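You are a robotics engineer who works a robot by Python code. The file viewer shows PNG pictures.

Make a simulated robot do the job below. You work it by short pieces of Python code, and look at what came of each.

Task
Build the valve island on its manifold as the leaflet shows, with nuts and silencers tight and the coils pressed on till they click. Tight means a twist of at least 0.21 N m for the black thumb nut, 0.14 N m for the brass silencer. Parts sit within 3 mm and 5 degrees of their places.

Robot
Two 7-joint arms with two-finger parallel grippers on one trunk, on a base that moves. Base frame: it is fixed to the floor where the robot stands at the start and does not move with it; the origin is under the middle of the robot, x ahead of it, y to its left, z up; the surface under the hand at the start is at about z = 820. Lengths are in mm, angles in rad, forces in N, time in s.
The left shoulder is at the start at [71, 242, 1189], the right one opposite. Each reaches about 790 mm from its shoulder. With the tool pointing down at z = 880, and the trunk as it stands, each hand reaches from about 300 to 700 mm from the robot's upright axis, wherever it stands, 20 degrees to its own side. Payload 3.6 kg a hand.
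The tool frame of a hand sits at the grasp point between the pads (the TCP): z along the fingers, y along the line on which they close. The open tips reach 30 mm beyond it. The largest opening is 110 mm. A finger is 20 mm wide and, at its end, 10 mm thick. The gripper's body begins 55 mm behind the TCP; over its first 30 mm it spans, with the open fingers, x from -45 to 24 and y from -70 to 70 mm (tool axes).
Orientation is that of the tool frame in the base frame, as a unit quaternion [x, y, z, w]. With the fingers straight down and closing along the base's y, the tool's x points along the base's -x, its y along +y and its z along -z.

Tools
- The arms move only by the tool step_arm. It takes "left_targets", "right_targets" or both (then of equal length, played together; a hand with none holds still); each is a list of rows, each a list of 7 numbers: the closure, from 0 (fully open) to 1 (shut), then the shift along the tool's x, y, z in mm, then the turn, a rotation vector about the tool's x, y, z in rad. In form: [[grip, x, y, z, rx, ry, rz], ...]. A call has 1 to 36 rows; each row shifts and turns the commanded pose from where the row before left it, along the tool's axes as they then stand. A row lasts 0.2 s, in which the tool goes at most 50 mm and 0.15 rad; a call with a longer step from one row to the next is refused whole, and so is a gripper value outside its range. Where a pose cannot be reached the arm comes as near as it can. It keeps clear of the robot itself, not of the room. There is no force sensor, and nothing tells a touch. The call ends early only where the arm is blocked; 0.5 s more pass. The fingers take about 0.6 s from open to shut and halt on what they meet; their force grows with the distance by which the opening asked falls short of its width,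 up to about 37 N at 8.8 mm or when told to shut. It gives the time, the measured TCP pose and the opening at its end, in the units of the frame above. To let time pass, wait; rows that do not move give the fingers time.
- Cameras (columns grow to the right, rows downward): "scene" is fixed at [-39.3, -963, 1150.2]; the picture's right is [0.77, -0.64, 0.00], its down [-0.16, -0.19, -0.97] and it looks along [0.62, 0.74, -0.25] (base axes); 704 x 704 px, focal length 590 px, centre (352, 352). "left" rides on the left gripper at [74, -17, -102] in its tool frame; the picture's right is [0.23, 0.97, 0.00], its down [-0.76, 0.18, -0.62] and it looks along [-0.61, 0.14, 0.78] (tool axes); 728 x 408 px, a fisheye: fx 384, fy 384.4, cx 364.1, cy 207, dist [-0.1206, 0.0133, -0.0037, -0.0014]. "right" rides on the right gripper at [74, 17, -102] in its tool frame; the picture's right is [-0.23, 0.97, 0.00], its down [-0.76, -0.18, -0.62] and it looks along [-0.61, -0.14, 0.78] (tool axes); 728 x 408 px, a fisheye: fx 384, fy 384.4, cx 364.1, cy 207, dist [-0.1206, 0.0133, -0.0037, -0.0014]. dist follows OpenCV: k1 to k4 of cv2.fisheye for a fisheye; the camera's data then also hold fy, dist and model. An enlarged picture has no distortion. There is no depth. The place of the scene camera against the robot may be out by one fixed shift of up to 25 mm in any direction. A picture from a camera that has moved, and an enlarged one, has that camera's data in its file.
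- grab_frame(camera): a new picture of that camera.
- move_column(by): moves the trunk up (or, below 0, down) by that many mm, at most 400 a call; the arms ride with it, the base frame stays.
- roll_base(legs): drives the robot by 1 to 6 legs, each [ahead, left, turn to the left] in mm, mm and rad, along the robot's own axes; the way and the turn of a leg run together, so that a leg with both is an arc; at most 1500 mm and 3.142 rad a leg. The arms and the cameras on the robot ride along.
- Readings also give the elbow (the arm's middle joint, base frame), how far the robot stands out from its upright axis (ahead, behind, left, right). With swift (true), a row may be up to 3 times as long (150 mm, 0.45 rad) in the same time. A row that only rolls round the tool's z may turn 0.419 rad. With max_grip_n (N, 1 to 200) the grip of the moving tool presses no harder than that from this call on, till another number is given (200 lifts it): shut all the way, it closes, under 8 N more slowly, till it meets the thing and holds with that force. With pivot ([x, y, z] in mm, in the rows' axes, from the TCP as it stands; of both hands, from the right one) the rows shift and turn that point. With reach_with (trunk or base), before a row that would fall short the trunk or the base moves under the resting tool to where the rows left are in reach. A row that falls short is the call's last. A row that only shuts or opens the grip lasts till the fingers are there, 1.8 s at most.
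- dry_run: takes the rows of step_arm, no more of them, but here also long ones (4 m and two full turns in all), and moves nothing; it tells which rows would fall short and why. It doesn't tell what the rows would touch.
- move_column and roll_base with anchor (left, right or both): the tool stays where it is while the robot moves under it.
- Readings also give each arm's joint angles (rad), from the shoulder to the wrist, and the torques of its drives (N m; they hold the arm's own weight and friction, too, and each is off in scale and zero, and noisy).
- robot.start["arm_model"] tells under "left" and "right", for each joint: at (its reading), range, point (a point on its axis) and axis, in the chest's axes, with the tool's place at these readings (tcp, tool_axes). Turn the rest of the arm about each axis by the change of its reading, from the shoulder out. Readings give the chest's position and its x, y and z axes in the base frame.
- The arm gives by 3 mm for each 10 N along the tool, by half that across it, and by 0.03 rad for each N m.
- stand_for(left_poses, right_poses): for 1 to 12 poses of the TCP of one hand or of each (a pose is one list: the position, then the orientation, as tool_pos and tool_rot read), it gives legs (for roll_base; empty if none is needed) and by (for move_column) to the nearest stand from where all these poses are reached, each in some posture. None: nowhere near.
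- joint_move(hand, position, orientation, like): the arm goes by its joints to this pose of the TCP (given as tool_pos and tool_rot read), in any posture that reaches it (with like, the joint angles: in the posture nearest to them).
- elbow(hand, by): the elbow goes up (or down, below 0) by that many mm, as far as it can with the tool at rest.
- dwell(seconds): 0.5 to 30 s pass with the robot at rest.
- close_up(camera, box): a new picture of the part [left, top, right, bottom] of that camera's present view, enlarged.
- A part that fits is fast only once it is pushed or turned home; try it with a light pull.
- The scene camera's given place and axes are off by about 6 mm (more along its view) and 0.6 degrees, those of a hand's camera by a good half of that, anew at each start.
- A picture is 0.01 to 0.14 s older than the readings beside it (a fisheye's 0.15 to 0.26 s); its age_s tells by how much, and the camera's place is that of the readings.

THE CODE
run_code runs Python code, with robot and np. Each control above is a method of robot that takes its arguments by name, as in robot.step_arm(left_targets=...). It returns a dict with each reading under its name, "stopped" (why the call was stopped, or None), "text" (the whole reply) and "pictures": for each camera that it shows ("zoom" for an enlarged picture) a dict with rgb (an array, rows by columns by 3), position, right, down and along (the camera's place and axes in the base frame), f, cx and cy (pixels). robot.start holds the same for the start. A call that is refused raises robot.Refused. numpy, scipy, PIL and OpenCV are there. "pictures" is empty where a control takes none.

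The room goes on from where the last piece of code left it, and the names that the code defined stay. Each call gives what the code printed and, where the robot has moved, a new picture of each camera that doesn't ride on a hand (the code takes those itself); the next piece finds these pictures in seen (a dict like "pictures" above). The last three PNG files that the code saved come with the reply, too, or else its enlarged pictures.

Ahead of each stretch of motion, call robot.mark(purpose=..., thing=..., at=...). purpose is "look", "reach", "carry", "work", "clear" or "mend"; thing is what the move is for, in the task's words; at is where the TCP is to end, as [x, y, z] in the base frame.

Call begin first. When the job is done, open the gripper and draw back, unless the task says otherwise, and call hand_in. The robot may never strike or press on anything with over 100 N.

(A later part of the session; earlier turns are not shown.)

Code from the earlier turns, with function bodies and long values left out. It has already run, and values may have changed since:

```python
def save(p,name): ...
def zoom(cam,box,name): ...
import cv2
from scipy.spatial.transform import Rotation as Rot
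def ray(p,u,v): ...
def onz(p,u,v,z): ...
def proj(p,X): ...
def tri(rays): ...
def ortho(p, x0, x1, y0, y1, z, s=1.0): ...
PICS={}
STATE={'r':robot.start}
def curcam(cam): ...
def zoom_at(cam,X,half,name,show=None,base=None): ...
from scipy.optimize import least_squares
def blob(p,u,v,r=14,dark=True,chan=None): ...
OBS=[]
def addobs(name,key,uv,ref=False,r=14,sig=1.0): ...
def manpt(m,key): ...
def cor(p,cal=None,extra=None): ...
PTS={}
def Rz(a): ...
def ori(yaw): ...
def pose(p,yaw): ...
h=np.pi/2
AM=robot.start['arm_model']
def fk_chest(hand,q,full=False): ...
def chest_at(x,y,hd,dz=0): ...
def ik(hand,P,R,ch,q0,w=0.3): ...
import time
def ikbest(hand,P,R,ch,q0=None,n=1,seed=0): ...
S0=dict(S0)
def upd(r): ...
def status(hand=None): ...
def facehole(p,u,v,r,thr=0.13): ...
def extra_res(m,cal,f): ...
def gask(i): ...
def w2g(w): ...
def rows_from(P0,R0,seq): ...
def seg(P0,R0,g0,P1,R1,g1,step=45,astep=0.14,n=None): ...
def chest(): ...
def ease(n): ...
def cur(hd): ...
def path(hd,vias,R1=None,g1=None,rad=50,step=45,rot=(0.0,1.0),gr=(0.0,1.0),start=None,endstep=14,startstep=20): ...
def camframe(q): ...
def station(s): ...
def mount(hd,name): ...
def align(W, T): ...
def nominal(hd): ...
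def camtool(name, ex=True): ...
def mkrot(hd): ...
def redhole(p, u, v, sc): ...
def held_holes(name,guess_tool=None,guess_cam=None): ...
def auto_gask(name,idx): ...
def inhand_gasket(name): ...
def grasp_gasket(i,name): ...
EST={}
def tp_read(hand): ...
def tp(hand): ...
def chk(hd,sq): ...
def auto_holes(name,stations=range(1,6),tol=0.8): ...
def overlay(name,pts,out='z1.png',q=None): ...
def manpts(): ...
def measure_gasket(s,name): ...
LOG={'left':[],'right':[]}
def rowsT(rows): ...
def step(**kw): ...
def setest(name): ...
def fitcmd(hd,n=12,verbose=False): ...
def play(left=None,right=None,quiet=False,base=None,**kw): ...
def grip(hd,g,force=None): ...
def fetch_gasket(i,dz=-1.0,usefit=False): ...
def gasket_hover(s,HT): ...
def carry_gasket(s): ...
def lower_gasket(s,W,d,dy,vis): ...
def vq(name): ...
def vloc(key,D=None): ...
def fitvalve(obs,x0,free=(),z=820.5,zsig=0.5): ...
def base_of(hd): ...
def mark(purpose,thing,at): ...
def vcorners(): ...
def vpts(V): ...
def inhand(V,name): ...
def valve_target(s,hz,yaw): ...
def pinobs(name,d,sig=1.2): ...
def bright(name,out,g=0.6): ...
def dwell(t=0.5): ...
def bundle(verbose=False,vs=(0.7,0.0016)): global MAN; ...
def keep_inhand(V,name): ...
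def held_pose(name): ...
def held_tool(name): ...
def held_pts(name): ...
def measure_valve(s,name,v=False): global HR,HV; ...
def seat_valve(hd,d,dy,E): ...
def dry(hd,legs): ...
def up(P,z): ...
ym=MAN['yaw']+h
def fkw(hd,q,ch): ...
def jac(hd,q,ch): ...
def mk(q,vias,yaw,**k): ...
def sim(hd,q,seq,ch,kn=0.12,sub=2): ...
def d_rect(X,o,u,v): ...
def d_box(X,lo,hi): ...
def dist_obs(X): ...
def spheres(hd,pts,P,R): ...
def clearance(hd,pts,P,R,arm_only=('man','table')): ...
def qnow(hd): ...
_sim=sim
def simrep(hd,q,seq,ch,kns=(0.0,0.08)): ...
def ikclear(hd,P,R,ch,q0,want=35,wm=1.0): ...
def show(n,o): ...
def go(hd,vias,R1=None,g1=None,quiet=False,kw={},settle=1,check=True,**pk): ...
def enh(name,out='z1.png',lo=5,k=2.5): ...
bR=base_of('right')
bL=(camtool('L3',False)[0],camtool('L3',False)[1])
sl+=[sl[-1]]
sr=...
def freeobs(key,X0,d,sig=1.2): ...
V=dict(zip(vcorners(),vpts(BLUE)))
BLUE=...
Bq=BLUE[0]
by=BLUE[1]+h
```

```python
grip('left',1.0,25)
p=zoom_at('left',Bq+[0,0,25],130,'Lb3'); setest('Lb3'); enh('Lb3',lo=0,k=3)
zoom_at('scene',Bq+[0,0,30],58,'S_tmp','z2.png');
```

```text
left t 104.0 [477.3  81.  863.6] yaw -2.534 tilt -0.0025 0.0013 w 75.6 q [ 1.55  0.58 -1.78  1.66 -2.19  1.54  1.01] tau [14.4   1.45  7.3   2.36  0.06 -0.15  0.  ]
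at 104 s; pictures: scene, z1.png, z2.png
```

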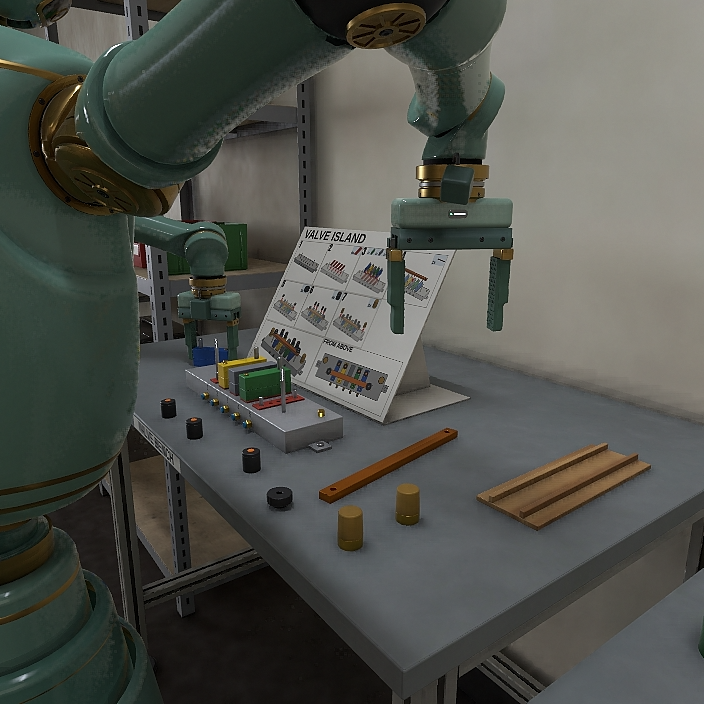

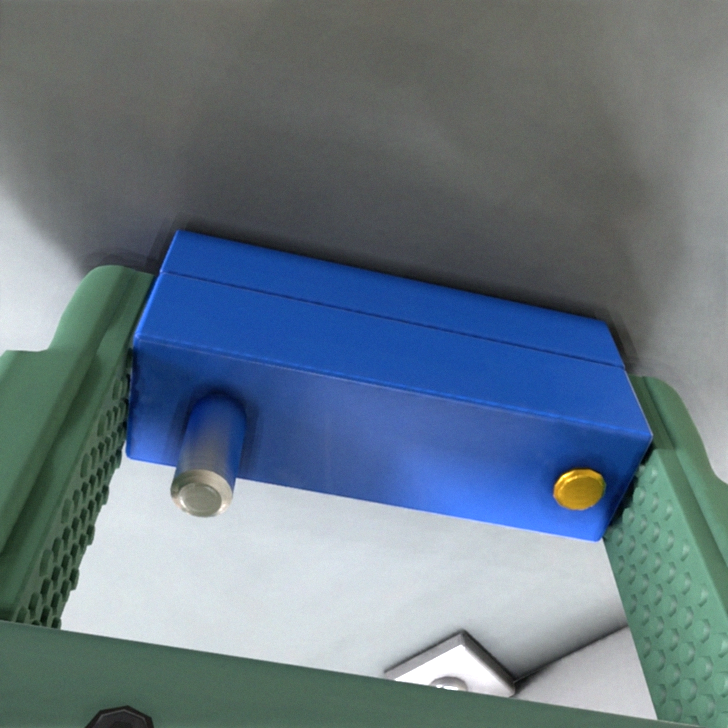

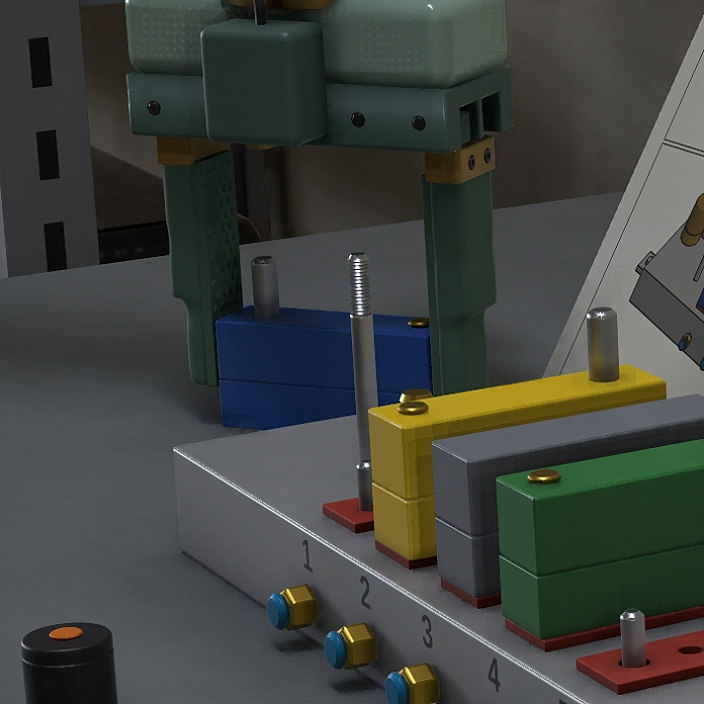

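```python
PICS['S_v234']=PICS['S_tmp']
A=fitvalve([('Lb3',(-1,-1,1),(653,441)),('Lb3',(1,-1,1),(133,337)),('Lb3',(1,1,1),(126,458)),('Lb3',(-1,1,1),(600,542)),('Lb3',(-1,-1,0),(606,322)),('Lb3',(1,-1,0),(177,230)),('Lb3','stem',(200.5,499)),('Lb3','btn',(580,490))],[477,79,2.18],(),zsig=10)
keep_inhand(A,'Lb3'); HV,HR=held_tool('Lb3'); print(HV,HR.apply([1,0,0]))
Ph,Rh=valve_target(1,MAN['ph']+4.5,h); P,R=base_of('left')
mark('carry','blue valve',valve_target(1,3,h)[0])
sq=path('left',[up(P,980),up(Ph,980),Ph],Rh,rad=[35,35],rot=(0.1,0.8),start=(P,R,1)); simrep('left',qnow('left'),sq,chest())
go('left',[up(P,980),up(Ph,980),Ph],Rh,rad=[35,35],rot=(0.1,0.8),endstep=6)
p=zoom_at('left',station(1)+[0,-15,25],185,'Lv1'); overlay('Lv1',manpts()+held_pts('Lv1'))
zoom_at('scene',station(2)+[0,0,30],58,'S_v1'); overlay('S_v1',manpts()+held_pts('Lv1'),'z2.png')
```

```text
pose [477.4   76.91] yaw 2.1742 z 821.88 {} res [ 1.9  -3.34  2.19 -2.11 -1.01  1.62 -0.46  1.65 -1.73  1.2  -0.29  0.74 -0.38  0.7  -0.75  0.07  0.21]
[-0.18  0.51 41.74] [ 0. -1. -0.]
  sim 0.00: clear 67 leaf16 at 0/42 err 0.0 margin 0.55 q end [ 1.78  0.15 -1.91  1.82 -2.01  1.47 -0.66] elbow [ 347.9   153.7  1198.58]
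  sim 0.08: clear 67 leaf16 at 0/42 err 0.0 margin 0.55 q end [ 1.77  0.15 -1.89  1.82 -2.03  1.49 -0.66] elbow [ 347.65  154.75 1195.4 ]
left err [ 0.12 -0.06  1.74] [ 1.28 -4.29  6.78] mrad
left t 108.8 [ 421.9 -110.   916.2] yaw 1.513 tilt -0.0015 -0.0042 w 75.6 q [ 1.78  0.15 -1.9   1.83 -2.02  1.47 -0.64] tau [15.18  1.23  8.01  1.01  0.07 -0.04 -0.03]
elbow [346.9, 154.9, 1199.1] rows 22
at 109 s; pictures: scene, z1.png, z2.png
```

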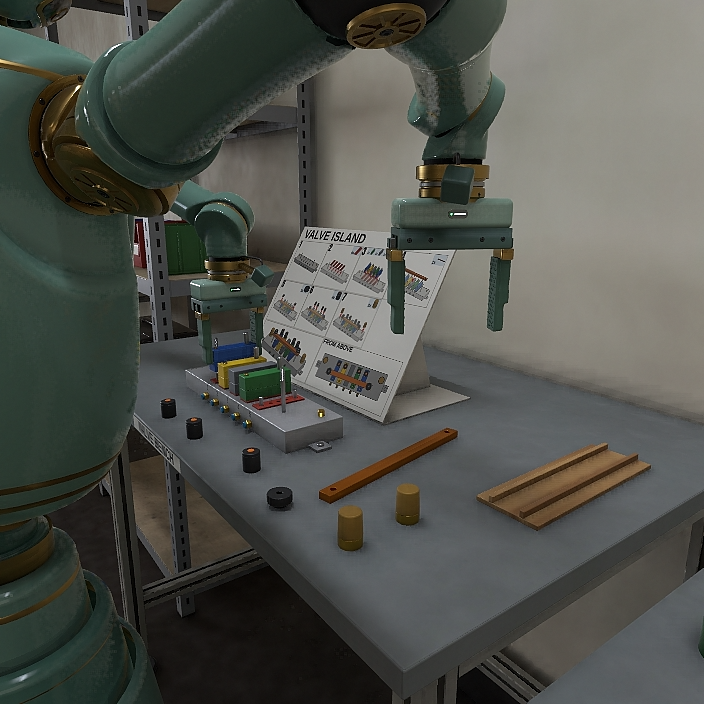

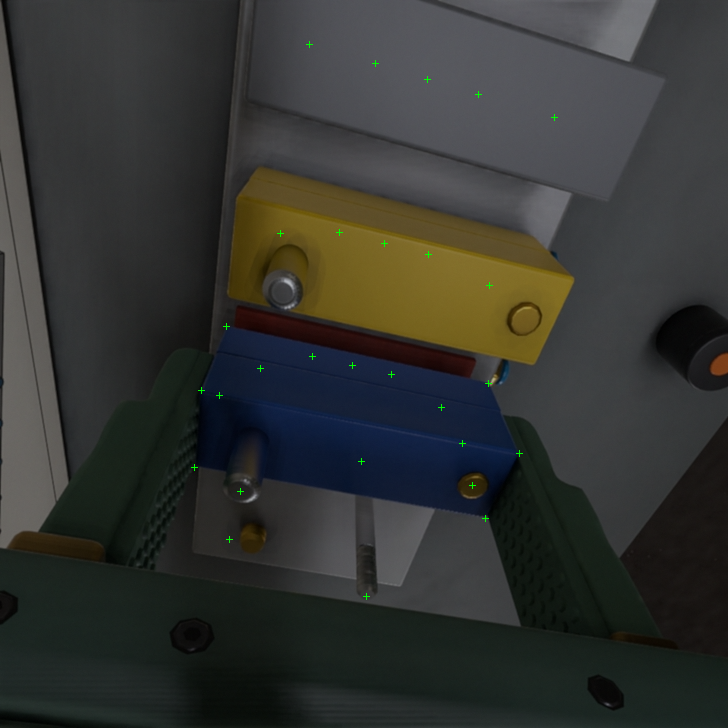

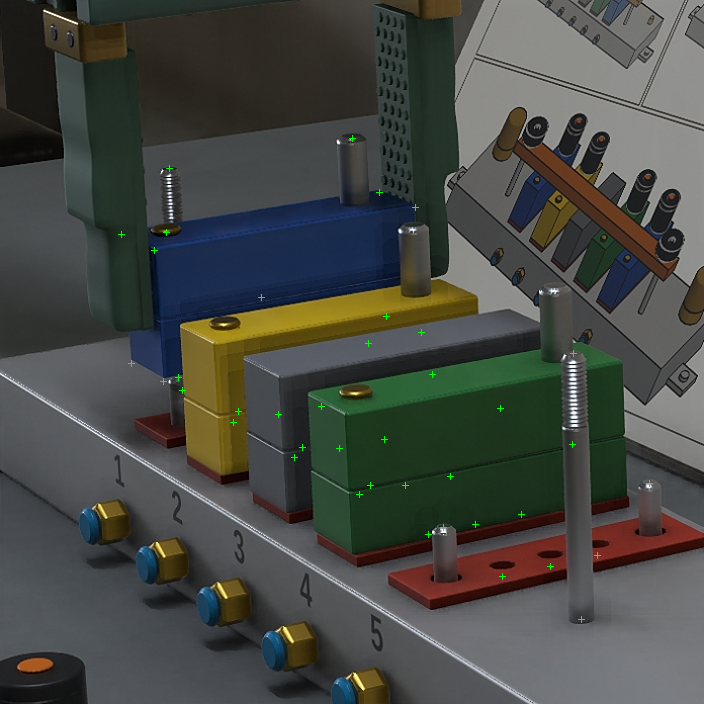

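```python
def vnom(s,key): return station(s)+[0,0,3]+Rz(MAN['yaw']).apply(vloc(key))
freeobs(('stem',2,0),vnom(2,'stem'),{'Lv1':(283,291),'S_v1':(413,227),'S_v234':(602,311),'Rv3':(327,598)})
freeobs(('btn',2,0),vnom(2,'btn'),{'Lv1':(525,319),'S_v1':(225,322),'S_v234':(412,406.5),'Rv3':(511.5,522.5)})
addobs('Lv1',('s',1),(367,592),sig=2.5)
d,dy,E=measure_valve(1,'Lv1',True)
print(PTS[('f','stem',2,0)]-vnom(2,'stem'),PTS[('f','btn',2,0)]-vnom(2,'btn'))
B=fitvalve([('S_v1','stem',(351,137)),('S_v1','btn',(166,229)),('S_v1',(-1,-1,0),(162,376)),('S_v1',(-1,1,0),(131,360))],[421,-109,-0.06],(),z=873,zsig=0.5); print(station(1))
```

```text
{'x': (416.33, 0.32), 'y': (-185.58, 0.34), 'z': (852.54, 1.97), 'yaw': (-0.0648, 0.0011), 'pitch': (37.99, 0.03), 'hs': (13.0, 0.02), 'ps': (28.0, 0.05), 'ph': (15.53, 0.13), 'so': (112.02, 0.18), 'sh': (63.82, 0.23), 'sx': (-12.03, 0.14), 'nx': (30.0, 50.0), 'ny': (150.0, 50.0), 'nh': (12.0, 50.0)}
left [-3.13 -0.02 -2.93] [-0.26  4.08  6.68] sd [0.69 1.36 1.64] [2.54 2.21 1.68]
right [ 1.08 -2.81  0.17] [ 3.63 -0.65  7.05] sd [0.4  1.28 1.55] [1.5  1.3  1.26]
scene [ 4.83  3.15 14.91] [-0.37 -2.72 -1.22] sd [1.04 2.09 0.88] [1.02 1.2  1.01]
shift [ -0.67   1.35 -19.9 ] yaw -0.0007 tilt [-7.59  4.71] EX [0.14 0.16 0.34] E [ 0.01 -0.88 -0.27] HV [-0.24  0.35 41.58]
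[-0.97  0.02 -0.46] [-0.94 -0.5   0.1 ]
pose [ 421.07 -111.45] yaw -0.0544 z 872.79 {} res [ 1.   -0.87 -0.08 -0.48  0.64  1.6  -1.55 -0.78 -0.64]
[ 421.25 -109.75  852.54]
at 109 s; pictures: z1.png
```

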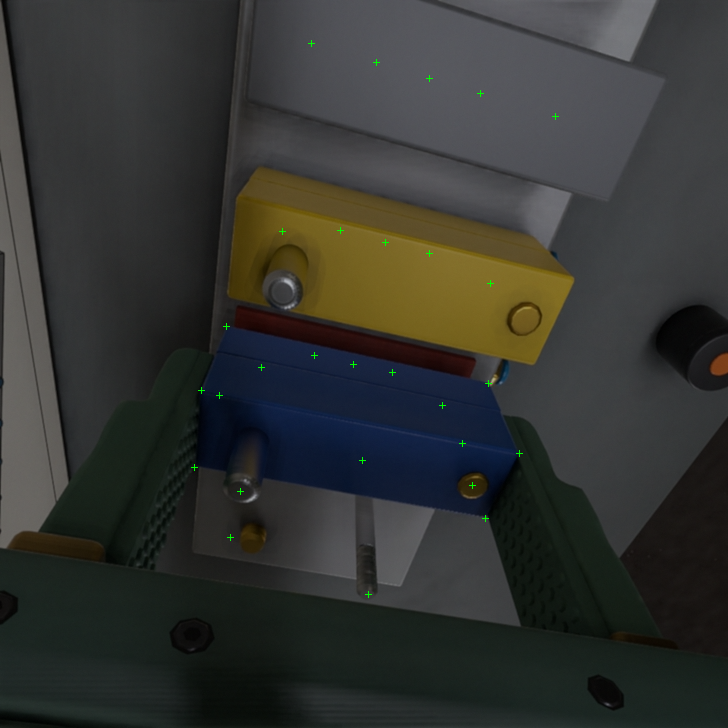

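```python
d[0]=-0.4; d[1]=1.5
seat_valve('left',d,dy,E*0.6)
zoom_at('scene',station(2)+[0,0,30],58,'S_tmp','z2.png');
zoom_at('left',station(1)+[0,-15,25],185,'Lv1b'); overlay('Lv1b',held_pts('Lv1b'))
```

```text
left err [-0.34  0.75  1.87] [ 0.   -1.52 -5.61] mrad
left t 109.8 [ 421.3 -108.4  898.4] yaw 1.501 tilt -0.0001 -0.0028 w 75.6 q [ 1.75  0.14 -1.93  1.81 -2.04  1.45 -0.64] tau [12.91  1.18  6.13  0.91 -0.07 -0.23 -0.08]
at 110 s; pictures: scene, z2.png, z1.png
```

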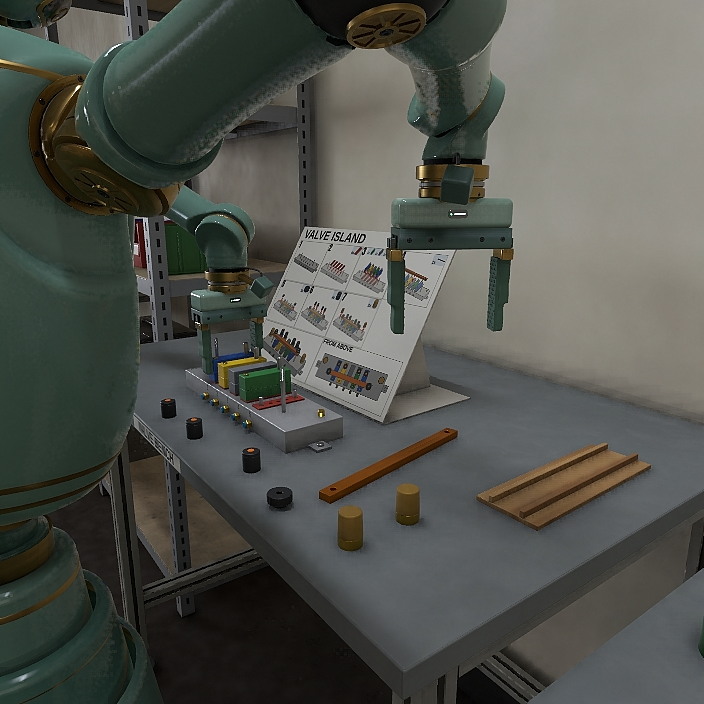

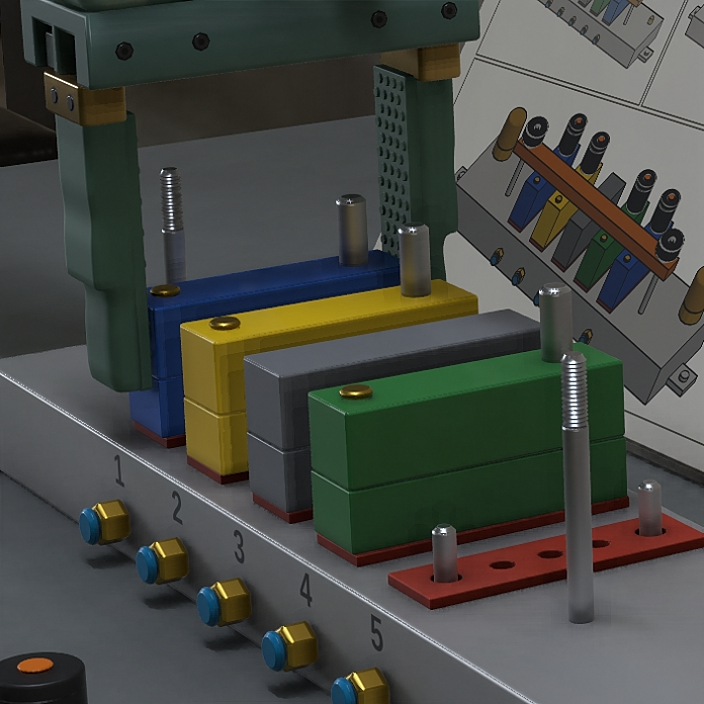

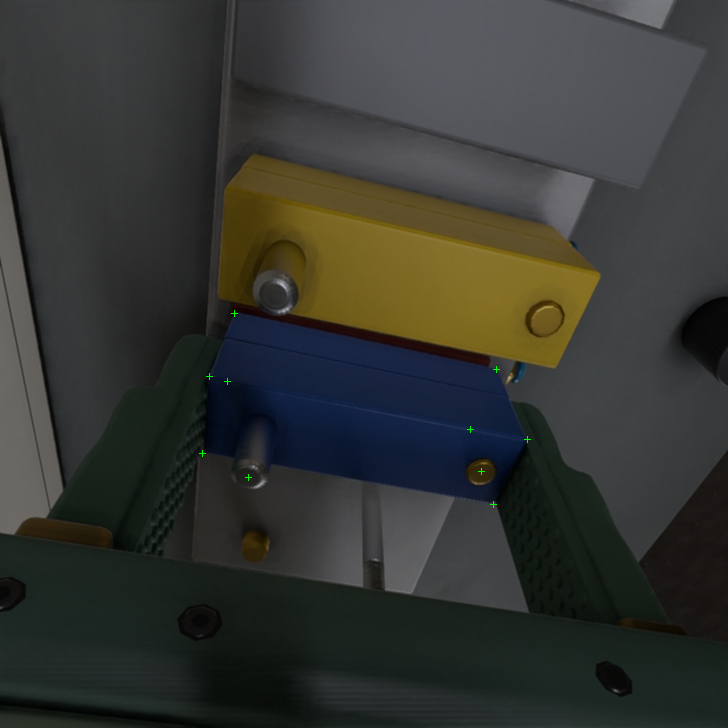

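```python
TF=[('blue2',[797,-10,866],0.35),('coil4',[785,-135,866],h),('nut2',[863,-70,853],h),('st5',up(station(5),898),ym),('st5up',up(station(5),975),ym),('barpick',[450,-467,852],ym-h),('bar',[404,-185,925],ym),('barup',[404,-185,965],ym),('stud2',[397,-296,935],ym),('stud2up',[397,-296,965],ym)]
def evalF(st,full=False):
    ch=chest_at(*st); out=[]
    for n,Pq,yw in TF:
        o=min([ikclear('left',np.array(Pq,float),ori(yw).as_matrix(),ch,q0,want=45) for q0 in ([0.5,1.6,-1.5,1.3,-1.1,0.8,-1],[1.4,1,-2,2,-2.4,1.4,0.5])],key=lambda o:o['cost'])
        out.append('%s %d/%.2f/%d'%(n,o['err'],o['mg'],o['leaf']))
        if full: show(n,o)
    print(st,' | '.join(out))
t0=time.time()
for st in [(105,0,-1.3,110),(105,20,-1.3,130),(110,30,-1.2,130),(110,0,-1.1,130),(110,40,-1.4,140),(115,20,-1.25,160)]: evalF(st)
print(time.time()-t0)
zoom('right',[0,0,728,408],'z1.png');
```

```text
(105, 0, -1.3, 110) blue2 0/0.70/38 | coil4 0/0.41/29 | nut2 0/0.80/43 | st5 0/0.33/88 | st5up 0/0.20/121 | barpick 0/0.76/86 | bar 0/0.07/88 | barup 4/0.00/103 | stud2 0/0.38/109 | stud2up 0/0.32/122
(105, 20, -1.3, 130) blue2 0/0.81/36 | coil4 0/0.36/30 | nut2 0/0.67/41 | st5 0/0.37/101 | st5up 0/0.30/134 | barpick 0/0.71/86 | bar 0/0.16/102 | barup 0/0.08/119 | stud2 0/0.48/122 | stud2up 0/0.43/135
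(110, 30, -1.2, 130) blue2 0/0.55/35 | coil4 0/0.28/30 | nut2 0/0.55/39 | st5 0/0.45/103 | st5up 0/0.42/138 | barpick 0/0.48/86 | bar 0/0.26/105 | barup 0/0.18/124 | stud2 0/0.54/122 | stud2up 0/0.56/139
(110, 0, -1.1, 130) blue2 0/0.37/33 | coil4 0/0.23/29 | nut2 0/0.42/37 | st5 0/0.43/102 | st5up 0/0.40/139 | barpick 0/0.43/86 | bar 0/0.25/103 | barup 0/0.17/124 | stud2 0/0.54/126 | stud2up 0/0.54/140
(110, 40, -1.4, 140) blue2 0/0.69/40 | coil4 0/0.53/32 | nut2 0/0.65/43 | st5 0/0.35/104 | st5up 0/0.30/139 | barpick 0/0.80/86 | bar 0/0.13/108 | barup 0/0.09/125 | stud2 0/0.46/127 | stud2up 0/0.43/140
(115, 20, -1.25, 160) blue2 0/0.84/38 | coil4 0/0.40/32 | nut2 0/0.54/40 | st5 0/0.37/104 | st5up 0/0.40/142 | barpick 0/0.57/86 | bar 0/0.15/115 | barup 0/0.18/134 | stud2 0/0.47/134 | stud2up 0/0.50/149
8.996092557907104
at 110 s; pictures: z1.png
```

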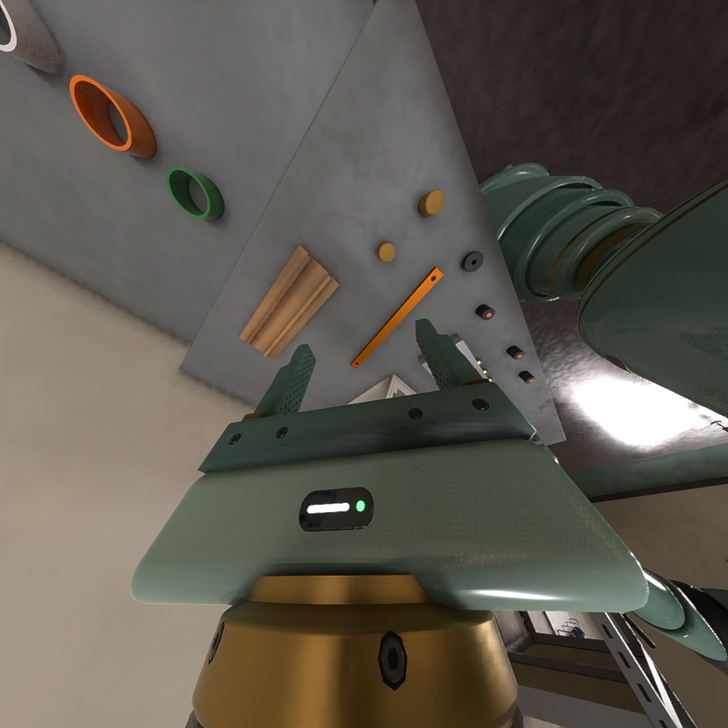

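```python
P,R=base_of('left')
mark('clear','blue valve',[425,-20,1030]); grip('left',w2g(92))
P,R=base_of('left')
go('left',[up(P,990),[425,-20,1030]],None,w2g(94),rad=50,settle=0)
mark('reach','second blue valve',[425,-20,1160])
r=upd(robot.move_column(by=130)); LOG['left'].clear(); LOG['right'].clear(); print(r['text'])
zoom_at('scene',station(2)+[0,0,30],58,'S_v1234','z2.png');
```

```text
left t 110.5 [ 420.5 -108.9  897.2] yaw 1.501 tilt -0.0001 -0.0028 w 91.7 q [ 1.75  0.14 -1.93  1.81 -2.04  1.44 -0.64] tau [13.78  1.58  7.3   1.2  -0.01 -0.07 -0.04]
left err [0.2 2.4 1.1] [-1.22  0.17  1.27] mrad
left t 112.4 [ 425.2  -17.6 1031.1] yaw 1.507 tilt 0.0014 -0.0015 w 94.4 q [ 2.04  0.45 -1.83  1.96 -1.83  1.63 -0.93] tau [14.39  1.    7.15 -0.54  0.07  0.05 -0.05]
elbow [294.2, 232.3, 1275.6] rows 6
time: 114.6
left_tool_pos: [426.0, -19.0, 1160.1]
left_tool_rot: [-0.683, 0.73, 0.0, 0.0]
left_grip_width: 94.4
left_joint angles: [1.944, 0.419, -1.854, 1.838, -1.808, 1.62, -1.03]
left_joint torques: [15.19, 2.04, 7.78, -0.17, 0.14, 0.03, -0.09]
left_elbow: [267.1, 217.8, 1403.0]
right_tool_pos: [431.5, -560.0, 1169.7]
right_tool_rot: [-0.479, 0.878, -0.002, 0.001]
right_grip_width: 92.0
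right_joint angles: [0.368, 2.1, -0.513, 2.215, 2.293, -1.375, 0.007]
right_joint torques: [4.84, 10.67, 6.44, -2.03, 0.14, -0.06, -0.16]
right_elbow: [193.6, -692.6, 1465.8]
trunk travel left (down, up): [-435.0, 329.0]
robot x, y, heading: [43.4, -194.5, 0.264]
stands out: [476.0, 293.0, 407.0, 592.0]
chest position: [63.6, -190.8, 1320.9]
chest axes: [[0.965, 0.2563, -0.0551], [-0.2567, 0.9665, 0.0002], [0.0533, 0.014, 0.9985]]
at 115 s; pictures: scene, z2.png
```

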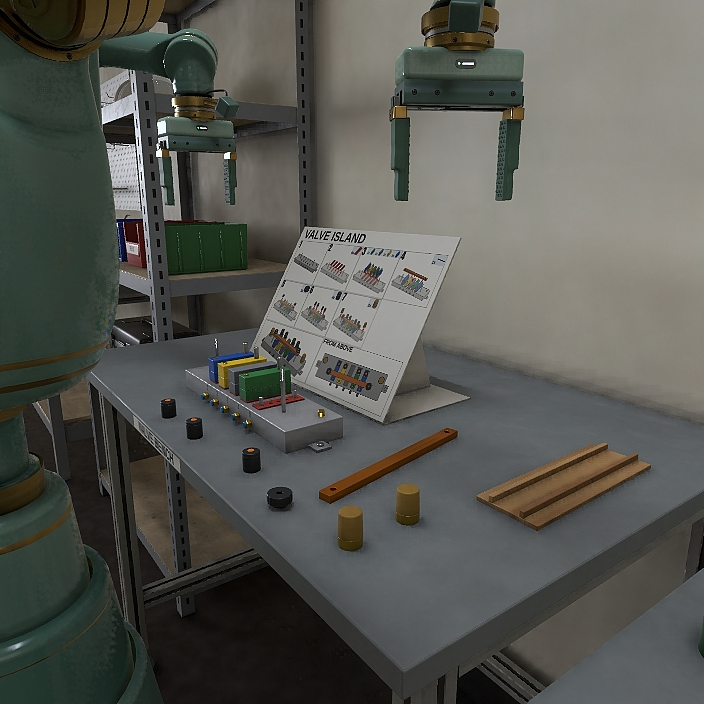

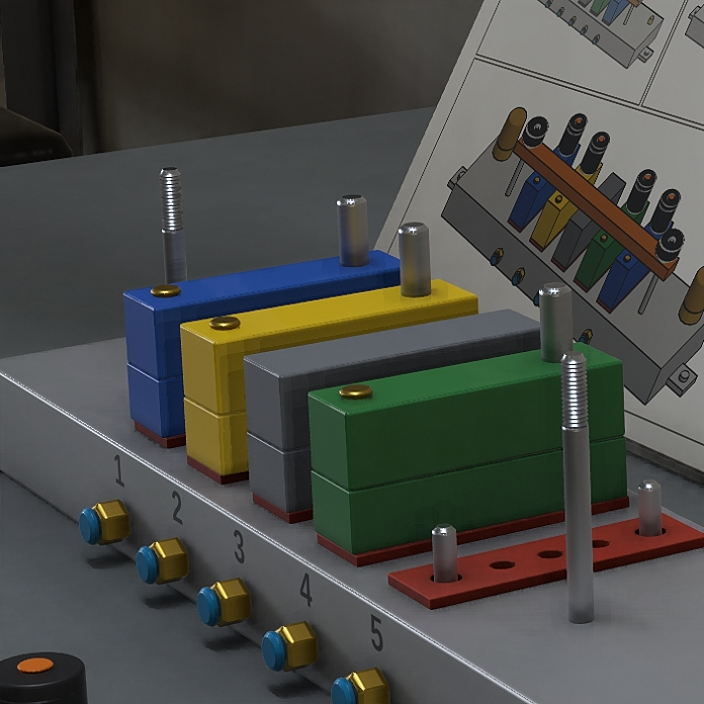

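```python
r=STATE['r']; bx,by_,bh=r['robot x, y, heading']
CH1=(np.array([20.4,0.,1321.]),Rot.from_rotvec([0,0.0552,0]).as_matrix())
def chest_at(x,y,hd,dz=0):
    R=Rz(hd).as_matrix(); return (R@CH1[0]+np.array([x,y,dz]),R@CH1[1])
print(chest_at(bx,by_,0.26)[0],r['chest position'])
Sc=cor(dict(curcam('scene'),cam='scene'))
for uv in [(118,280),(110,340),(88,385),(27,430),(42,462),(76,495),(85,540),(108,570),(126,625),(150,680)]:
    o,d=ray(Sc,*uv); o2=o-[bx,by_,0]; t=-(o2[:2]@d[:2])/(d[:2]@d[:2]); P=o2+t*d; print(uv,round(P[2]),round(np.hypot(*P[:2])),end=' | ')
print()
for st in [(110,20,-1.2,0),(115,50,-1.2,0),(120,40,-1.3,0),(120,60,-1.25,0),(120,30,-1.15,0)]: evalF(st)
```

```text
[  63.11 -189.26 1321.  ] [63.6, -190.8, 1320.9]
(118, 280) 1049 169 | (110, 340) 977 154 | (88, 385) 923 124 | (27, 430) 875 52 | (42, 462) 831 63 | (76, 495) 780 95 | (85, 540) 715 99 | (108, 570) 666 121 | (126, 625) 577 136 | (150, 680) 481 159 | 
(110, 20, -1.2, 0) blue2 0/0.40/33 | coil4 0/0.22/26 | nut2 0/0.30/21 | st5 0/0.50/104 | st5up 0/0.50/142 | barpick 8/0.16/84 | bar 0/0.33/111 | barup 0/0.25/129 | stud2 0/0.57/127 | stud2up 0/0.60/139
(115, 50, -1.2, 0) blue2 0/0.38/34 | coil4 0/0.20/25 | nut2 1/0.27/14 | st5 0/0.56/104 | st5up 0/0.57/133 | barpick 27/0.16/82 | bar 0/0.40/114 | barup 0/0.35/132 | stud2 0/0.64/134 | stud2up 0/0.67/147
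(120, 40, -1.3, 0) blue2 0/0.77/37 | coil4 0/0.33/30 | nut2 0/0.62/40 | st5 0/0.49/104 | st5up 0/0.48/139 | barpick 3/0.16/85 | bar 0/0.31/108 | barup 0/0.23/126 | stud2 0/0.58/127 | stud2up 0/0.57/132
(120, 60, -1.25, 0) blue2 0/0.51/36 | coil4 0/0.27/27 | nut2 0/0.34/29 | st5 0/0.56/104 | st5up 0/0.58/135 | barpick 25/0.16/81 | bar 0/0.40/113 | barup 0/0.34/131 | stud2 0/0.65/134 | stud2up 0/0.66/145
(120, 30, -1.15, 0) blue2 0/0.37/34 | coil4 0/0.21/26 | nut2 0/0.29/23 | st5 0/0.54/104 | st5up 0/0.58/141 | barpick 22/0.16/82 | bar 0/0.38/112 | barup 0/0.32/131 | stud2 0/0.63/134 | stud2up 0/0.64/144
at 115 s; pictures: none, as the robot has not moved
```

```python
print('leg foot',onz(cor(S0),139,667,5))
for st in [(130,20,-1.25,0),(130,30,-1.3,0),(130,10,-1.2,0)]: evalF(st)
evalF((130,22,-1.27,0),True)
def arc_leg(x,y,hd):
    bx,by_,bh=STATE['r']['robot x, y, heading']; th=hd-bh; s=np.sinc(th/2/np.pi)
    v=Rz(-(bh+th/2)).apply([x-bx,y-by_,0])/s; return [float(v[0]),float(v[1]),float(th)]
print(arc_leg(130,22,-1.27))
```

```text
leg foot [348.93 330.19   5.  ]
(130, 20, -1.25, 0) blue2 0/0.80/38 | coil4 0/0.36/33 | nut2 0/0.73/44 | st5 0/0.46/102 | st5up 0/0.45/137 | barpick 0/0.37/86 | bar 0/0.28/105 | barup 0/0.20/124 | stud2 0/0.54/120 | stud2up 0/0.59/138
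(130, 30, -1.3, 0) blue2 0/1.02/39 | coil4 0/0.41/33 | nut2 0/0.76/44 | st5 0/0.46/102 | st5up 0/0.44/137 | barpick 0/0.42/86 | bar 0/0.27/105 | barup 0/0.19/124 | stud2 0/0.56/125 | stud2up 0/0.55/129
(130, 10, -1.2, 0) blue2 0/0.63/37 | coil4 0/0.32/32 | nut2 0/0.71/43 | st5 0/0.47/102 | st5up 0/0.45/138 | barpick 0/0.28/85 | bar 0/0.28/105 | barup 0/0.21/125 | stud2 0/0.56/124 | stud2up 0/0.54/125
   blue2    err    0 mg 0.91 leaf   39 [ 0.75  1.52 -1.66  1.36 -1.53  0.74 -1.99] [ 677.  122. 1284.]
   coil4    err    0 mg 0.39 leaf   34 [ 1.33  1.24 -2.18  1.22 -1.51  0.83 -0.63] [ 681.   32. 1268.]
   nut2     err    0 mg 0.75 leaf   44 [ 0.79  1.22 -1.53  0.78 -1.45  1.01 -1.16] [ 670.   52. 1221.]
   st5      err    0 mg 0.46 leaf  102 [ 1.31  0.71 -1.98  1.91 -2.41  1.29  0.64] [ 618. -118. 1231.]
   st5up    err    0 mg 0.43 leaf  137 [ 1.47  0.78 -1.94  2.08 -2.33  1.45  0.6 ] [ 634. -111. 1273.]
   barpick  err    0 mg 0.44 leaf   86 [ 1.17  0.09 -1.74  0.47 -1.95  1.27 -1.85] [ 454. -212. 1179.]
   bar      err    0 mg 0.27 leaf  105 [ 1.33  0.85 -2.05  2.23 -2.59  1.39  0.8 ] [ 643.  -82. 1242.]
   barup    err    0 mg 0.19 leaf  124 [ 1.42  0.89 -2.02  2.32 -2.53  1.47  0.77] [ 650.  -78. 1263.]
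   stud2    err    0 mg 0.54 leaf  120 [ 1.38  0.65 -1.92  1.87 -2.32  1.39  0.58] [ 608. -138. 1246.]
   stud2up  err    0 mg 0.55 leaf  128 [ 1.42  0.68 -1.87  1.93 -2.32  1.47  0.55] [ 614. -134. 1257.]
(130, 22, -1.27, 0) blue2 0/0.91/39 | coil4 0/0.39/33 | nut2 0/0.75/44 | st5 0/0.46/102 | st5up 0/0.43/137 | barpick 0/0.44/86 | bar 0/0.27/104 | barup 0/0.19/124 | stud2 0/0.54/119 | stud2up 0/0.55/128
[-31.48931262122094, 255.78196109679305, -1.534]
at 115 s; pictures: none, as the robot has not moved
```

```python
mark('reach','second blue valve',[319,-354,1160])
r=upd(robot.roll_base(legs=[arc_leg(130,22,-1.27)])); LOG['left'].clear(); LOG['right'].clear(); print(r['text'])
p=zoom('left',[0,0,728,408],'z1.png'); PICS['LF_wide']=dict(p,cam='left',view='LF')
```

```text
time: 118.7
left_tool_pos: [327.4, -350.2, 1161.6]
left_tool_rot: [0.008, 1.0, -0.001, 0.001]
left_grip_width: 94.4
left_joint angles: [1.944, 0.421, -1.854, 1.84, -1.808, 1.62, -1.03]
left_joint torques: [15.08, 1.83, 7.61, -0.25, 0.11, -0.11, -0.06]
left_elbow: [557.9, -178.8, 1404.6]
right_tool_pos: [-213.6, -383.8, 1172.0]
right_tool_rot: [0.257, 0.966, -0.002, 0.001]
right_grip_width: 92.0
right_joint angles: [0.374, 2.1, -0.515, 2.217, 2.295, -1.375, 0.007]
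right_joint torques: [3.92, 10.23, 6.76, -2.42, 0.09, -0.07, -0.1]
right_elbow: [-355.1, -152.7, 1463.8]
trunk travel left (down, up): [-434.0, 329.0]
robot x, y, heading: [131.8, 23.7, -1.263]
stands out: [476.0, 293.0, 408.0, 592.0]
chest position: [137.3, 1.2, 1321.2]
chest axes: [[0.3043, -0.951, -0.0549], [0.9524, 0.3048, 0.0], [0.0167, -0.0523, 0.9985]]
cut short: leg 1
at 119 s; pictures: scene, z1.png
```

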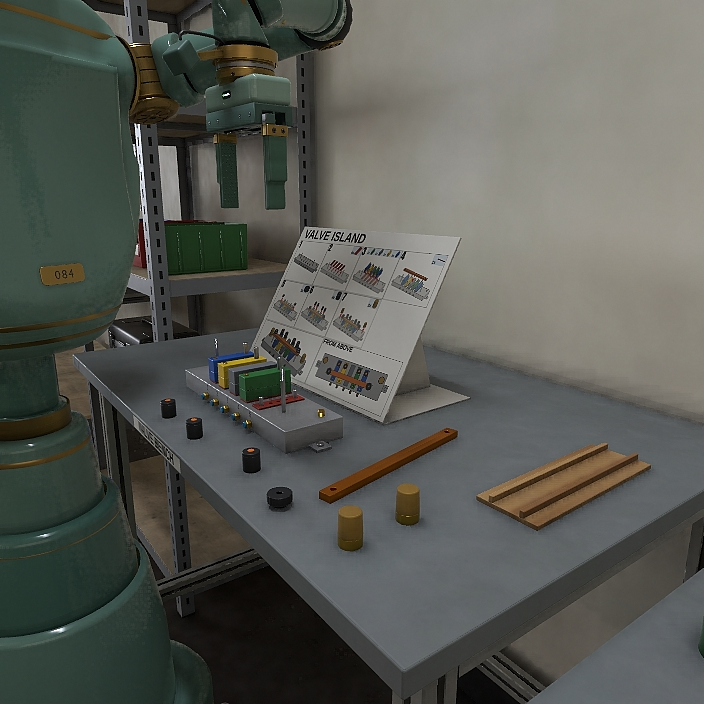

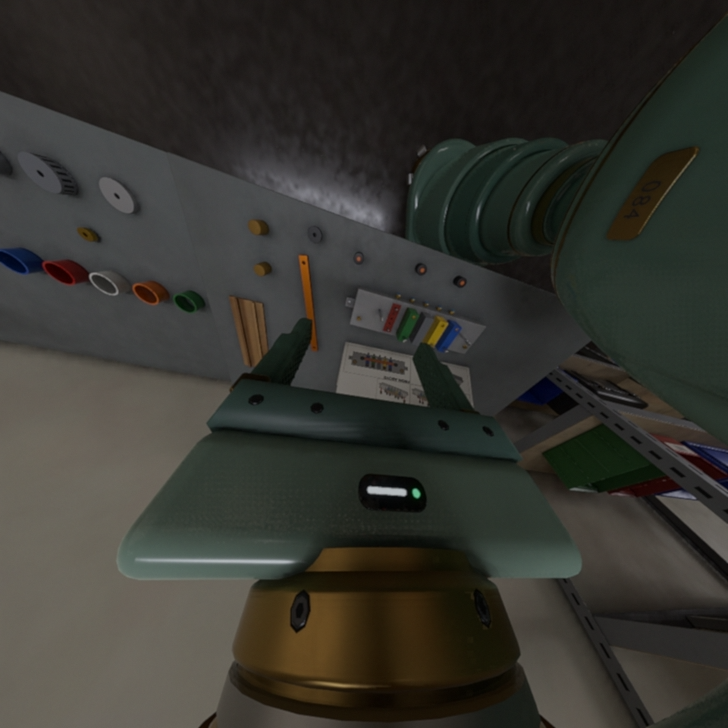

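```python
p=zoom_at('left',station(3)+[0,-20,20],75,'LF'); overlay('LF',manpts()+[PTS[('f','stem',2,0)],PTS[('f','btn',2,0)]])
setest('LF'); P,R=tp('left'); print(P)
B2=np.array([797,-12,820.5])
for vias in ([[560,-270,1165],[797,-12,1160]],[[600,-300,1165],[797,-12,1160]]):
    sq=path('left',vias,ori(0.35),w2g(94),rad=150); o=simrep('left',qnow('left'),sq,chest())
    sq2=path('left',[up(B2,866)],ori(0.35),w2g(94),start=sq[-1]); 
    for kn in (0,0.08):
        o=_sim('left',qnow('left'),sq,chest(),kn=kn); simrep('left',o[-1][0],sq2,chest(),kns=(kn,))
```

```text
[ 326.91 -352.03 1158.95]
  sim 0.00: clear 70 wall17 at 29/30 err 0.0 margin 0.24 q end [ 2.18  1.95 -1.81  1.75 -2.62  2.39 -2.63] elbow [ 638.31  215.75 1268.16]
  sim 0.08: clear 70 wall17 at 29/30 err 0.0 margin 0.42 q end [ 1.9   1.93 -1.65  1.75 -2.42  2.21 -2.5 ] elbow [ 637.62  223.29 1295.33]
  sim 0.00: clear -11 leaf9 at 15/16 err 42.0 margin 0.00 q end [ 2.85  2.36 -2.57  1.36 -2.82  1.73 -2.55] elbow [ 580.01  172.45 1115.11]
  sim 0.08: clear 17 leaf19 at 8/16 err 37.4 margin 0.00 q end [ 1.56  1.47 -2.55  1.36 -1.41  0.66 -1.99] elbow [ 681.65  107.03 1293.26]
  sim 0.00: clear 70 wall17 at 29/30 err 0.0 margin 0.21 q end [ 2.21  1.95 -1.83  1.75 -2.65  2.41 -2.65] elbow [ 638.35  214.65 1265.1 ]
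  sim 0.08: clear 70 wall17 at 29/30 err 0.0 margin 0.40 q end [ 1.94  1.93 -1.67  1.75 -2.44  2.23 -2.51] elbow [ 637.73  222.62 1292.2 ]
  sim 0.00: clear -14 leaf9 at 15/16 err 35.9 margin 0.00 q end [ 2.86  2.37 -2.57  1.36 -2.85  1.75 -2.57] elbow [ 577.44  169.98 1111.19]
  sim 0.08: clear 17 leaf19 at 8/16 err 49.6 margin 0.00 q end [ 1.57  1.47 -2.55  1.36 -1.41  0.66 -1.99] elbow [ 681.65  107.   1293.27]
at 119 s; pictures: z1.png
```

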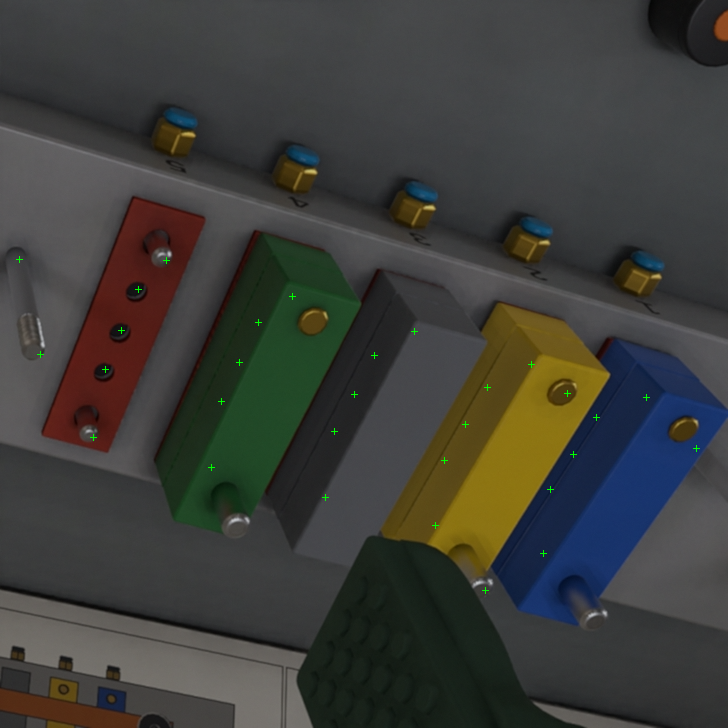

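```python
ch=chest()
def ikq(hd,P,R,ch,q0,w=0.5):
    rg=np.array(AM[hd]['range']); q0=np.array(q0,float)
    def f(q):
        p,r,_=fkw(hd,q,ch); return np.r_[(p-P)*5,1000*cv2.Rodrigues(r@R.T)[0].ravel(),w*(q-q0)]
    s=least_squares(f,np.clip(q0,rg[:,0]+1e-3,rg[:,1]-1e-3),bounds=(rg[:,0],rg[:,1]),max_nfev=60); return s.x,np.linalg.norm(s.fun[:6])/5
def line(P0,P1,yaw,n): return [(np.array(P0,float)+(np.array(P1,float)-P0)*t,ori(yaw),0) for t in np.arange(1,n+1)/n]
def leafclear(hd,pts,P,R):
    C,r=spheres(hd,pts,P,R); d=dist_obs(C); v=np.minimum(d['leaf'],d['fin'])-r; return v[:14].min(),v[14:].min(),(d['wall']-r).min()
for q0 in ([0.75,1.52,-1.66,1.36,-1.53,0.74,-1.99],[0.2,1.6,-1.3,1.36,-1.2,0.7,-2.1],[-0.2,1.65,-1.0,1.36,-0.9,0.6,-2.3],[0.3,1.6,-1.6,1.36,-0.7,0.6,-2.4],[0.0,1.6,-0.7,1.36,-1.7,0.9,-2.0],[1.2,1.45,-2.0,1.36,-1.7,0.8,-2.0]):
    q,e=ikq('left',up(B2,866),ori(0.35).as_matrix(),ch,q0); P,R,pts=fkw('left',q,ch)
    o=_sim('left',q,line(up(B2,866),up(B2,1160),0.35,8),ch,kn=0)
    c=np.array([leafclear('left',p,P,R) for _,p,_,P,R in o])
    print(q,pts[3].round(),'clear',np.array(leafclear('left',pts,P,R)).round(),c.min(0).round(),'top',o[-1][0],o[-1][1][3].round())
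```

```text
[ 0.76  1.51 -1.65  1.36 -1.55  0.75 -1.98] [ 677.  123. 1282.] clear [39. 20. 70.] [47. 17. 70.] top [ 0.87  2.03 -1.06  1.75 -1.76  1.59 -2.23] [ 628.  215. 1410.]
[ 0.31  1.51 -1.16  1.36 -1.61  0.78 -1.98] [ 675.  129. 1278.] clear [38. 20. 70.] [46. 17. 70.] top [ 0.44  2.17 -0.93  1.75 -1.39  1.27 -2.23] [ 618.  180. 1473.]
[-0.04  1.49 -0.77  1.36 -1.66  0.82 -1.99] [ 673.  135. 1272.] clear [37. 20. 70.] [46. 17. 70.] top [ 0.21  2.28 -0.9   1.75 -1.11  1.09 -2.3 ] [ 610.  143. 1507.]
[ 0.45  1.51 -1.32  1.36 -1.59  0.77 -1.98] [ 676.  127. 1279.] clear [38. 20. 70.] [46. 17. 70.] top [ 0.56  2.12 -0.95  1.75 -1.52  1.37 -2.22] [ 622.  194. 1453.]
[-0.04  1.49 -0.77  1.36 -1.66  0.82 -1.99] [ 673.  135. 1272.] clear [37. 20. 70.] [46. 17. 70.] top [ 0.21  2.28 -0.9   1.75 -1.11  1.09 -2.3 ] [ 610.  143. 1507.]
[ 1.1   1.5  -2.02  1.36 -1.51  0.72 -1.98] [ 679.  118. 1286.] clear [40. 20. 70.] [47. 17. 70.] top [ 1.22  1.96 -1.24  1.75 -2.    1.81 -2.29] [ 633.  226. 1366.]
at 119 s; pictures: none, as the robot has not moved
```

```python
PH=np.array([812,-12,1175.])
qh,e=ikq('left',PH,ori(0.35).as_matrix(),ch,[0.87,2.03,-1.06,1.75,-1.76,1.59,-2.23]); print(qh,e)
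q0=qnow('left')
for t in np.linspace(0,1,11):
    P,R,pts=fkw('left',q0+(qh-q0)*t,ch); print(round(t,1),P.round(),'tilt %.2f'%np.arccos(-R[2,2]),pts[3].round(),np.array(leafclear('left',pts,P,R)).round())
st=(PH,ori(0.35),0)
sq=path('left',[[812,-12,940],up(B2,915),up(B2,866)],ori(0.35),0,start=st,rad=15); o=simrep('left',qh,sq,ch,kns=(0.05,0))
sq=path('left',[up(B2,915),[812,-12,940],[812,-12,1175],[580,-230,1150],up(station(5),985),up(station(5),913)],ori(ym),0,start=sq[-1],rad=[15,15,60,120,35],rot=(0.4,0.9)); print(len(sq)); o=simrep('left',o[-1][0],sq,ch,kns=(0.05,0))
```

```text
[ 0.83  2.01 -1.    1.67 -1.77  1.65 -2.3 ] 2.554889531402035e-06
0.0 [ 327. -350. 1161.] tilt 0.01 [ 557. -183. 1405.] [286. 331. 309.]
0.1 [ 363. -352. 1153.] tilt 0.14 [ 597. -158. 1372.] [242. 285. 271.]
0.2 [ 408. -349. 1141.] tilt 0.25 [ 629. -123. 1341.] [205. 229. 240.]
0.3 [ 461. -337. 1126.] tilt 0.33 [ 655.  -81. 1316.] [177. 168. 217.]
0.4 [ 517. -315. 1110.] tilt 0.37 [ 673.  -34. 1300.] [159. 108. 202.]
0.5 [ 576. -282. 1097.] tilt 0.39 [ 683.   17. 1293.] [130.  59. 195.]
0.6 [ 634. -238. 1089.] tilt 0.37 [ 686.   67. 1297.] [123.  40. 159.]
0.7 [ 689. -185. 1091.] tilt 0.32 [ 681.  114. 1311.] [138.  49. 118.]
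0.8 [ 738. -126. 1104.] tilt 0.24 [ 670.  156. 1336.] [167.  82.  87.]
0.9 [ 780.  -67. 1132.] tilt 0.13 [ 654.  188. 1370.] [205. 126.  68.]
1.0 [ 812.  -12. 1175.] tilt 0.01 [ 632.  210. 1411.] [249. 175.  55.]
  sim 0.05: clear 20 fin19 at 16/18 err 0.0 margin 0.56 q end [ 0.77  1.51 -1.65  1.36 -1.55  0.75 -1.98] elbow [ 677.47  122.87 1282.47]
  sim 0.00: clear 20 fin19 at 16/18 err 0.0 margin 0.56 q end [ 0.77  1.51 -1.66  1.36 -1.55  0.75 -1.98] elbow [ 677.49  122.82 1282.51]
22
  sim 0.05: clear 20 fin19 at 1/44 err 4.7 margin 0.00 q end [ 0.73  0.72 -1.2   1.94 -2.86  1.87  0.14] elbow [ 600.9   -44.1  1129.45]
  sim 0.00: clear 20 fin19 at 1/44 err 8.8 margin 0.00 q end [ 0.72  0.72 -1.19  1.94 -2.86  1.88  0.12] elbow [ 599.82  -42.94 1127.57]
at 119 s; pictures: none, as the robot has not moved
```

```python
def swivel(hd,q,ch,dz):
    q=np.array(q,float); P0,R0,J,pts=jac(hd,q,ch); z0=pts[3][2]
    for i in range(400):
        P,R,J,pts=jac(hd,q,ch)
        if (pts[3][2]-z0)*np.sign(dz)>=abs(dz): break
        n=np.linalg.svd(J)[2][-1]; z1=jac(hd,q+0.01*n,ch)[3][3][2]
        if (z1-pts[3][2])*dz<0: n=-n
        e=np.r_[(P0-P)/1000,cv2.Rodrigues(R0@R.T)[0].ravel()]; q=q+0.02*n+np.linalg.pinv(J)@e
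    return q
P,R=tp('left')
def outpath(start): return path('left',[[570,-270,1160],[812,-12,1160],[812,-12,940],up(B2,915),up(B2,866)],ori(0.35),w2g(94),start=start,rad=[150,50,15,15],rot=(0,0.6))
def backpath(start): return path('left',[up(B2,915),[812,-12,940],[812,-12,1170],[580,-230,1160],up(station(5),985),up(station(5),913)],ori(ym),1,start=start,rad=[15,15,50,120,35],rot=(0.4,0.9))
for dz in (-60,-90,-120,-150):
    q=swivel('left',qnow('left'),ch,dz); print(dz,q)
    sq=outpath((P,R,0)); o=simrep('left',q,sq,ch,kns=(0.05,0))
    c=np.array([leafclear('left',p,P_,R_) for _,p,_,P_,R_ in o]); print('   arm/hand/wall',c.min(0).round())
    o=simrep('left',o[-1][0],backpath(sq[-1]),ch,kns=(0,))
```

```text
-60 [ 1.71  0.45 -1.57  1.84 -2.11  1.93 -1.13]
  sim 0.05: clear 20 fin19 at 43/44 err 15.3 margin 0.00 q end [ 1.57  1.47 -2.56  1.36 -1.41  0.66 -1.99] elbow [ 681.72  106.68 1293.47]
  sim 0.00: clear 21 fin19 at 43/44 err 36.3 margin 0.00 q end [ 1.58  1.47 -2.57  1.36 -1.4   0.66 -2.  ] elbow [ 681.82  106.22 1293.75]
   arm/hand/wall [42. 21. 55.]
  sim 0.00: clear 20 fin19 at 1/44 err 0.0 margin 0.00 q end [ 1.12  0.76 -1.7   1.94 -2.55  1.53  0.47] elbow [ 623.2   -88.51 1198.26]
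-90 [ 1.59  0.44 -1.43  1.84 -2.29  2.1  -1.22]
  sim 0.05: clear 20 fin19 at 41/44 err 0.0 margin 0.12 q end [ 1.48  1.48 -2.44  1.36 -1.44  0.68 -1.99] elbow [ 680.95  110.1  1291.35]
  sim 0.00: clear 20 fin19 at 41/44 err 0.0 margin 0.08 q end [ 1.51  1.48 -2.48  1.36 -1.43  0.67 -1.99] elbow [ 681.23  108.92 1292.09]
   arm/hand/wall [41. 20. 55.]
  sim 0.00: clear 20 fin19 at 1/44 err 0.0 margin 0.09 q end [ 1.08  0.76 -1.65  1.94 -2.58  1.56  0.44] elbow [ 622.36  -83.84 1191.28]
-120 [ 1.47  0.42 -1.29  1.84 -2.48  2.28 -1.34]
  sim 0.05: clear 20 fin19 at 42/44 err 0.0 margin 0.35 q end [ 1.28  1.5  -2.21  1.36 -1.48  0.7  -1.99] elbow [ 679.72  115.07 1288.09]
  sim 0.00: clear 20 fin19 at 41/44 err 0.0 margin 0.39 q end [ 1.2   1.5  -2.13  1.36 -1.5   0.71 -1.98] elbow [ 679.33  116.51 1287.09]
   arm/hand/wall [40. 20. 55.]
  sim 0.00: clear 20 fin19 at 1/44 err 0.0 margin 0.13 q end [ 0.87  0.75 -1.39  1.94 -2.74  1.74  0.27] elbow [ 612.99  -60.21 1155.11]
-150 [ 1.37  0.39 -1.16  1.84 -2.71  2.5  -1.5 ]
  sim 0.05: clear 20 fin19 at 42/44 err 0.0 margin 0.17 q end [ 1.08  1.51 -1.99  1.36 -1.51  0.72 -1.98] elbow [ 678.75  118.6  1285.62]
  sim 0.00: clear 20 fin19 at 42/44 err 0.0 margin 0.15 q end [ 0.87  1.51 -1.76  1.36 -1.54  0.74 -1.98] elbow [ 677.88  121.54 1283.47]
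   arm/hand/wall [39. 20. 55.]
  sim 0.00: clear 20 fin19 at 1/44 err 6.3 margin 0.00 q end [ 0.72  0.72 -1.19  1.94 -2.86  1.88  0.13] elbow [ 599.86  -42.98 1127.63]
at 119 s; pictures: none, as the robot has not moved
```

```python
mark('reach','second blue valve',up(B2,866))
r=upd(robot.elbow(hand='left',by=-120)); LOG['left'].clear(); status('left'); print(r['left_elbow'])
P,R=tp('left'); ch=chest()
sq=outpath((P,R,0)); o=simrep('left',qnow('left'),sq,ch,kns=(0.05,0))
go('left',[[570,-270,1160],[812,-12,1160]],ori(0.35),w2g(94),rad=150)
p=zoom('left',[0,0,728,408],'z1.png'); PICS['Lh_wide']=dict(p,cam='left',view='Lh')
p=zoom_at('left',[815,-70,840],95,'Lh','z2.png'); setest('Lh')
```

```text
left t 120.0 [ 327.1 -349.7 1161.7] yaw -0.014 tilt -0.0000 -0.0020 w 94.4 q [ 1.5   0.43 -1.32  1.84 -2.44  2.24 -1.31] tau [15.39  0.41  7.62  1.35  0.13 -0.06  0.  ]
[563.3, -191.2, 1290.4]
  sim 0.05: clear 20 fin19 at 39/42 err 0.0 margin 0.32 q end [ 1.31  1.49 -2.25  1.35 -1.48  0.7  -1.98] elbow [ 680.    115.19 1288.14]
  sim 0.00: clear 20 fin19 at 39/42 err 0.0 margin 0.38 q end [ 1.26  1.49 -2.19  1.35 -1.49  0.71 -1.98] elbow [ 679.7   116.36 1287.35]
left err [ 2.5 -0.4  0.5] [1.62 2.32 1.66] mrad
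left t 123.5 [ 814.5  -12.4 1160.5] yaw 0.352 tilt 0.0016 0.0023 w 94.4 q [ 1.37  1.91 -1.32  1.66 -2.1   1.91 -2.38] tau [ 1.74  4.6   8.03  1.08 -0.06  0.1  -0.02]
elbow [638.9, 216.9, 1348.2] rows 16
at 124 s; pictures: scene, z1.png, z2.png
```

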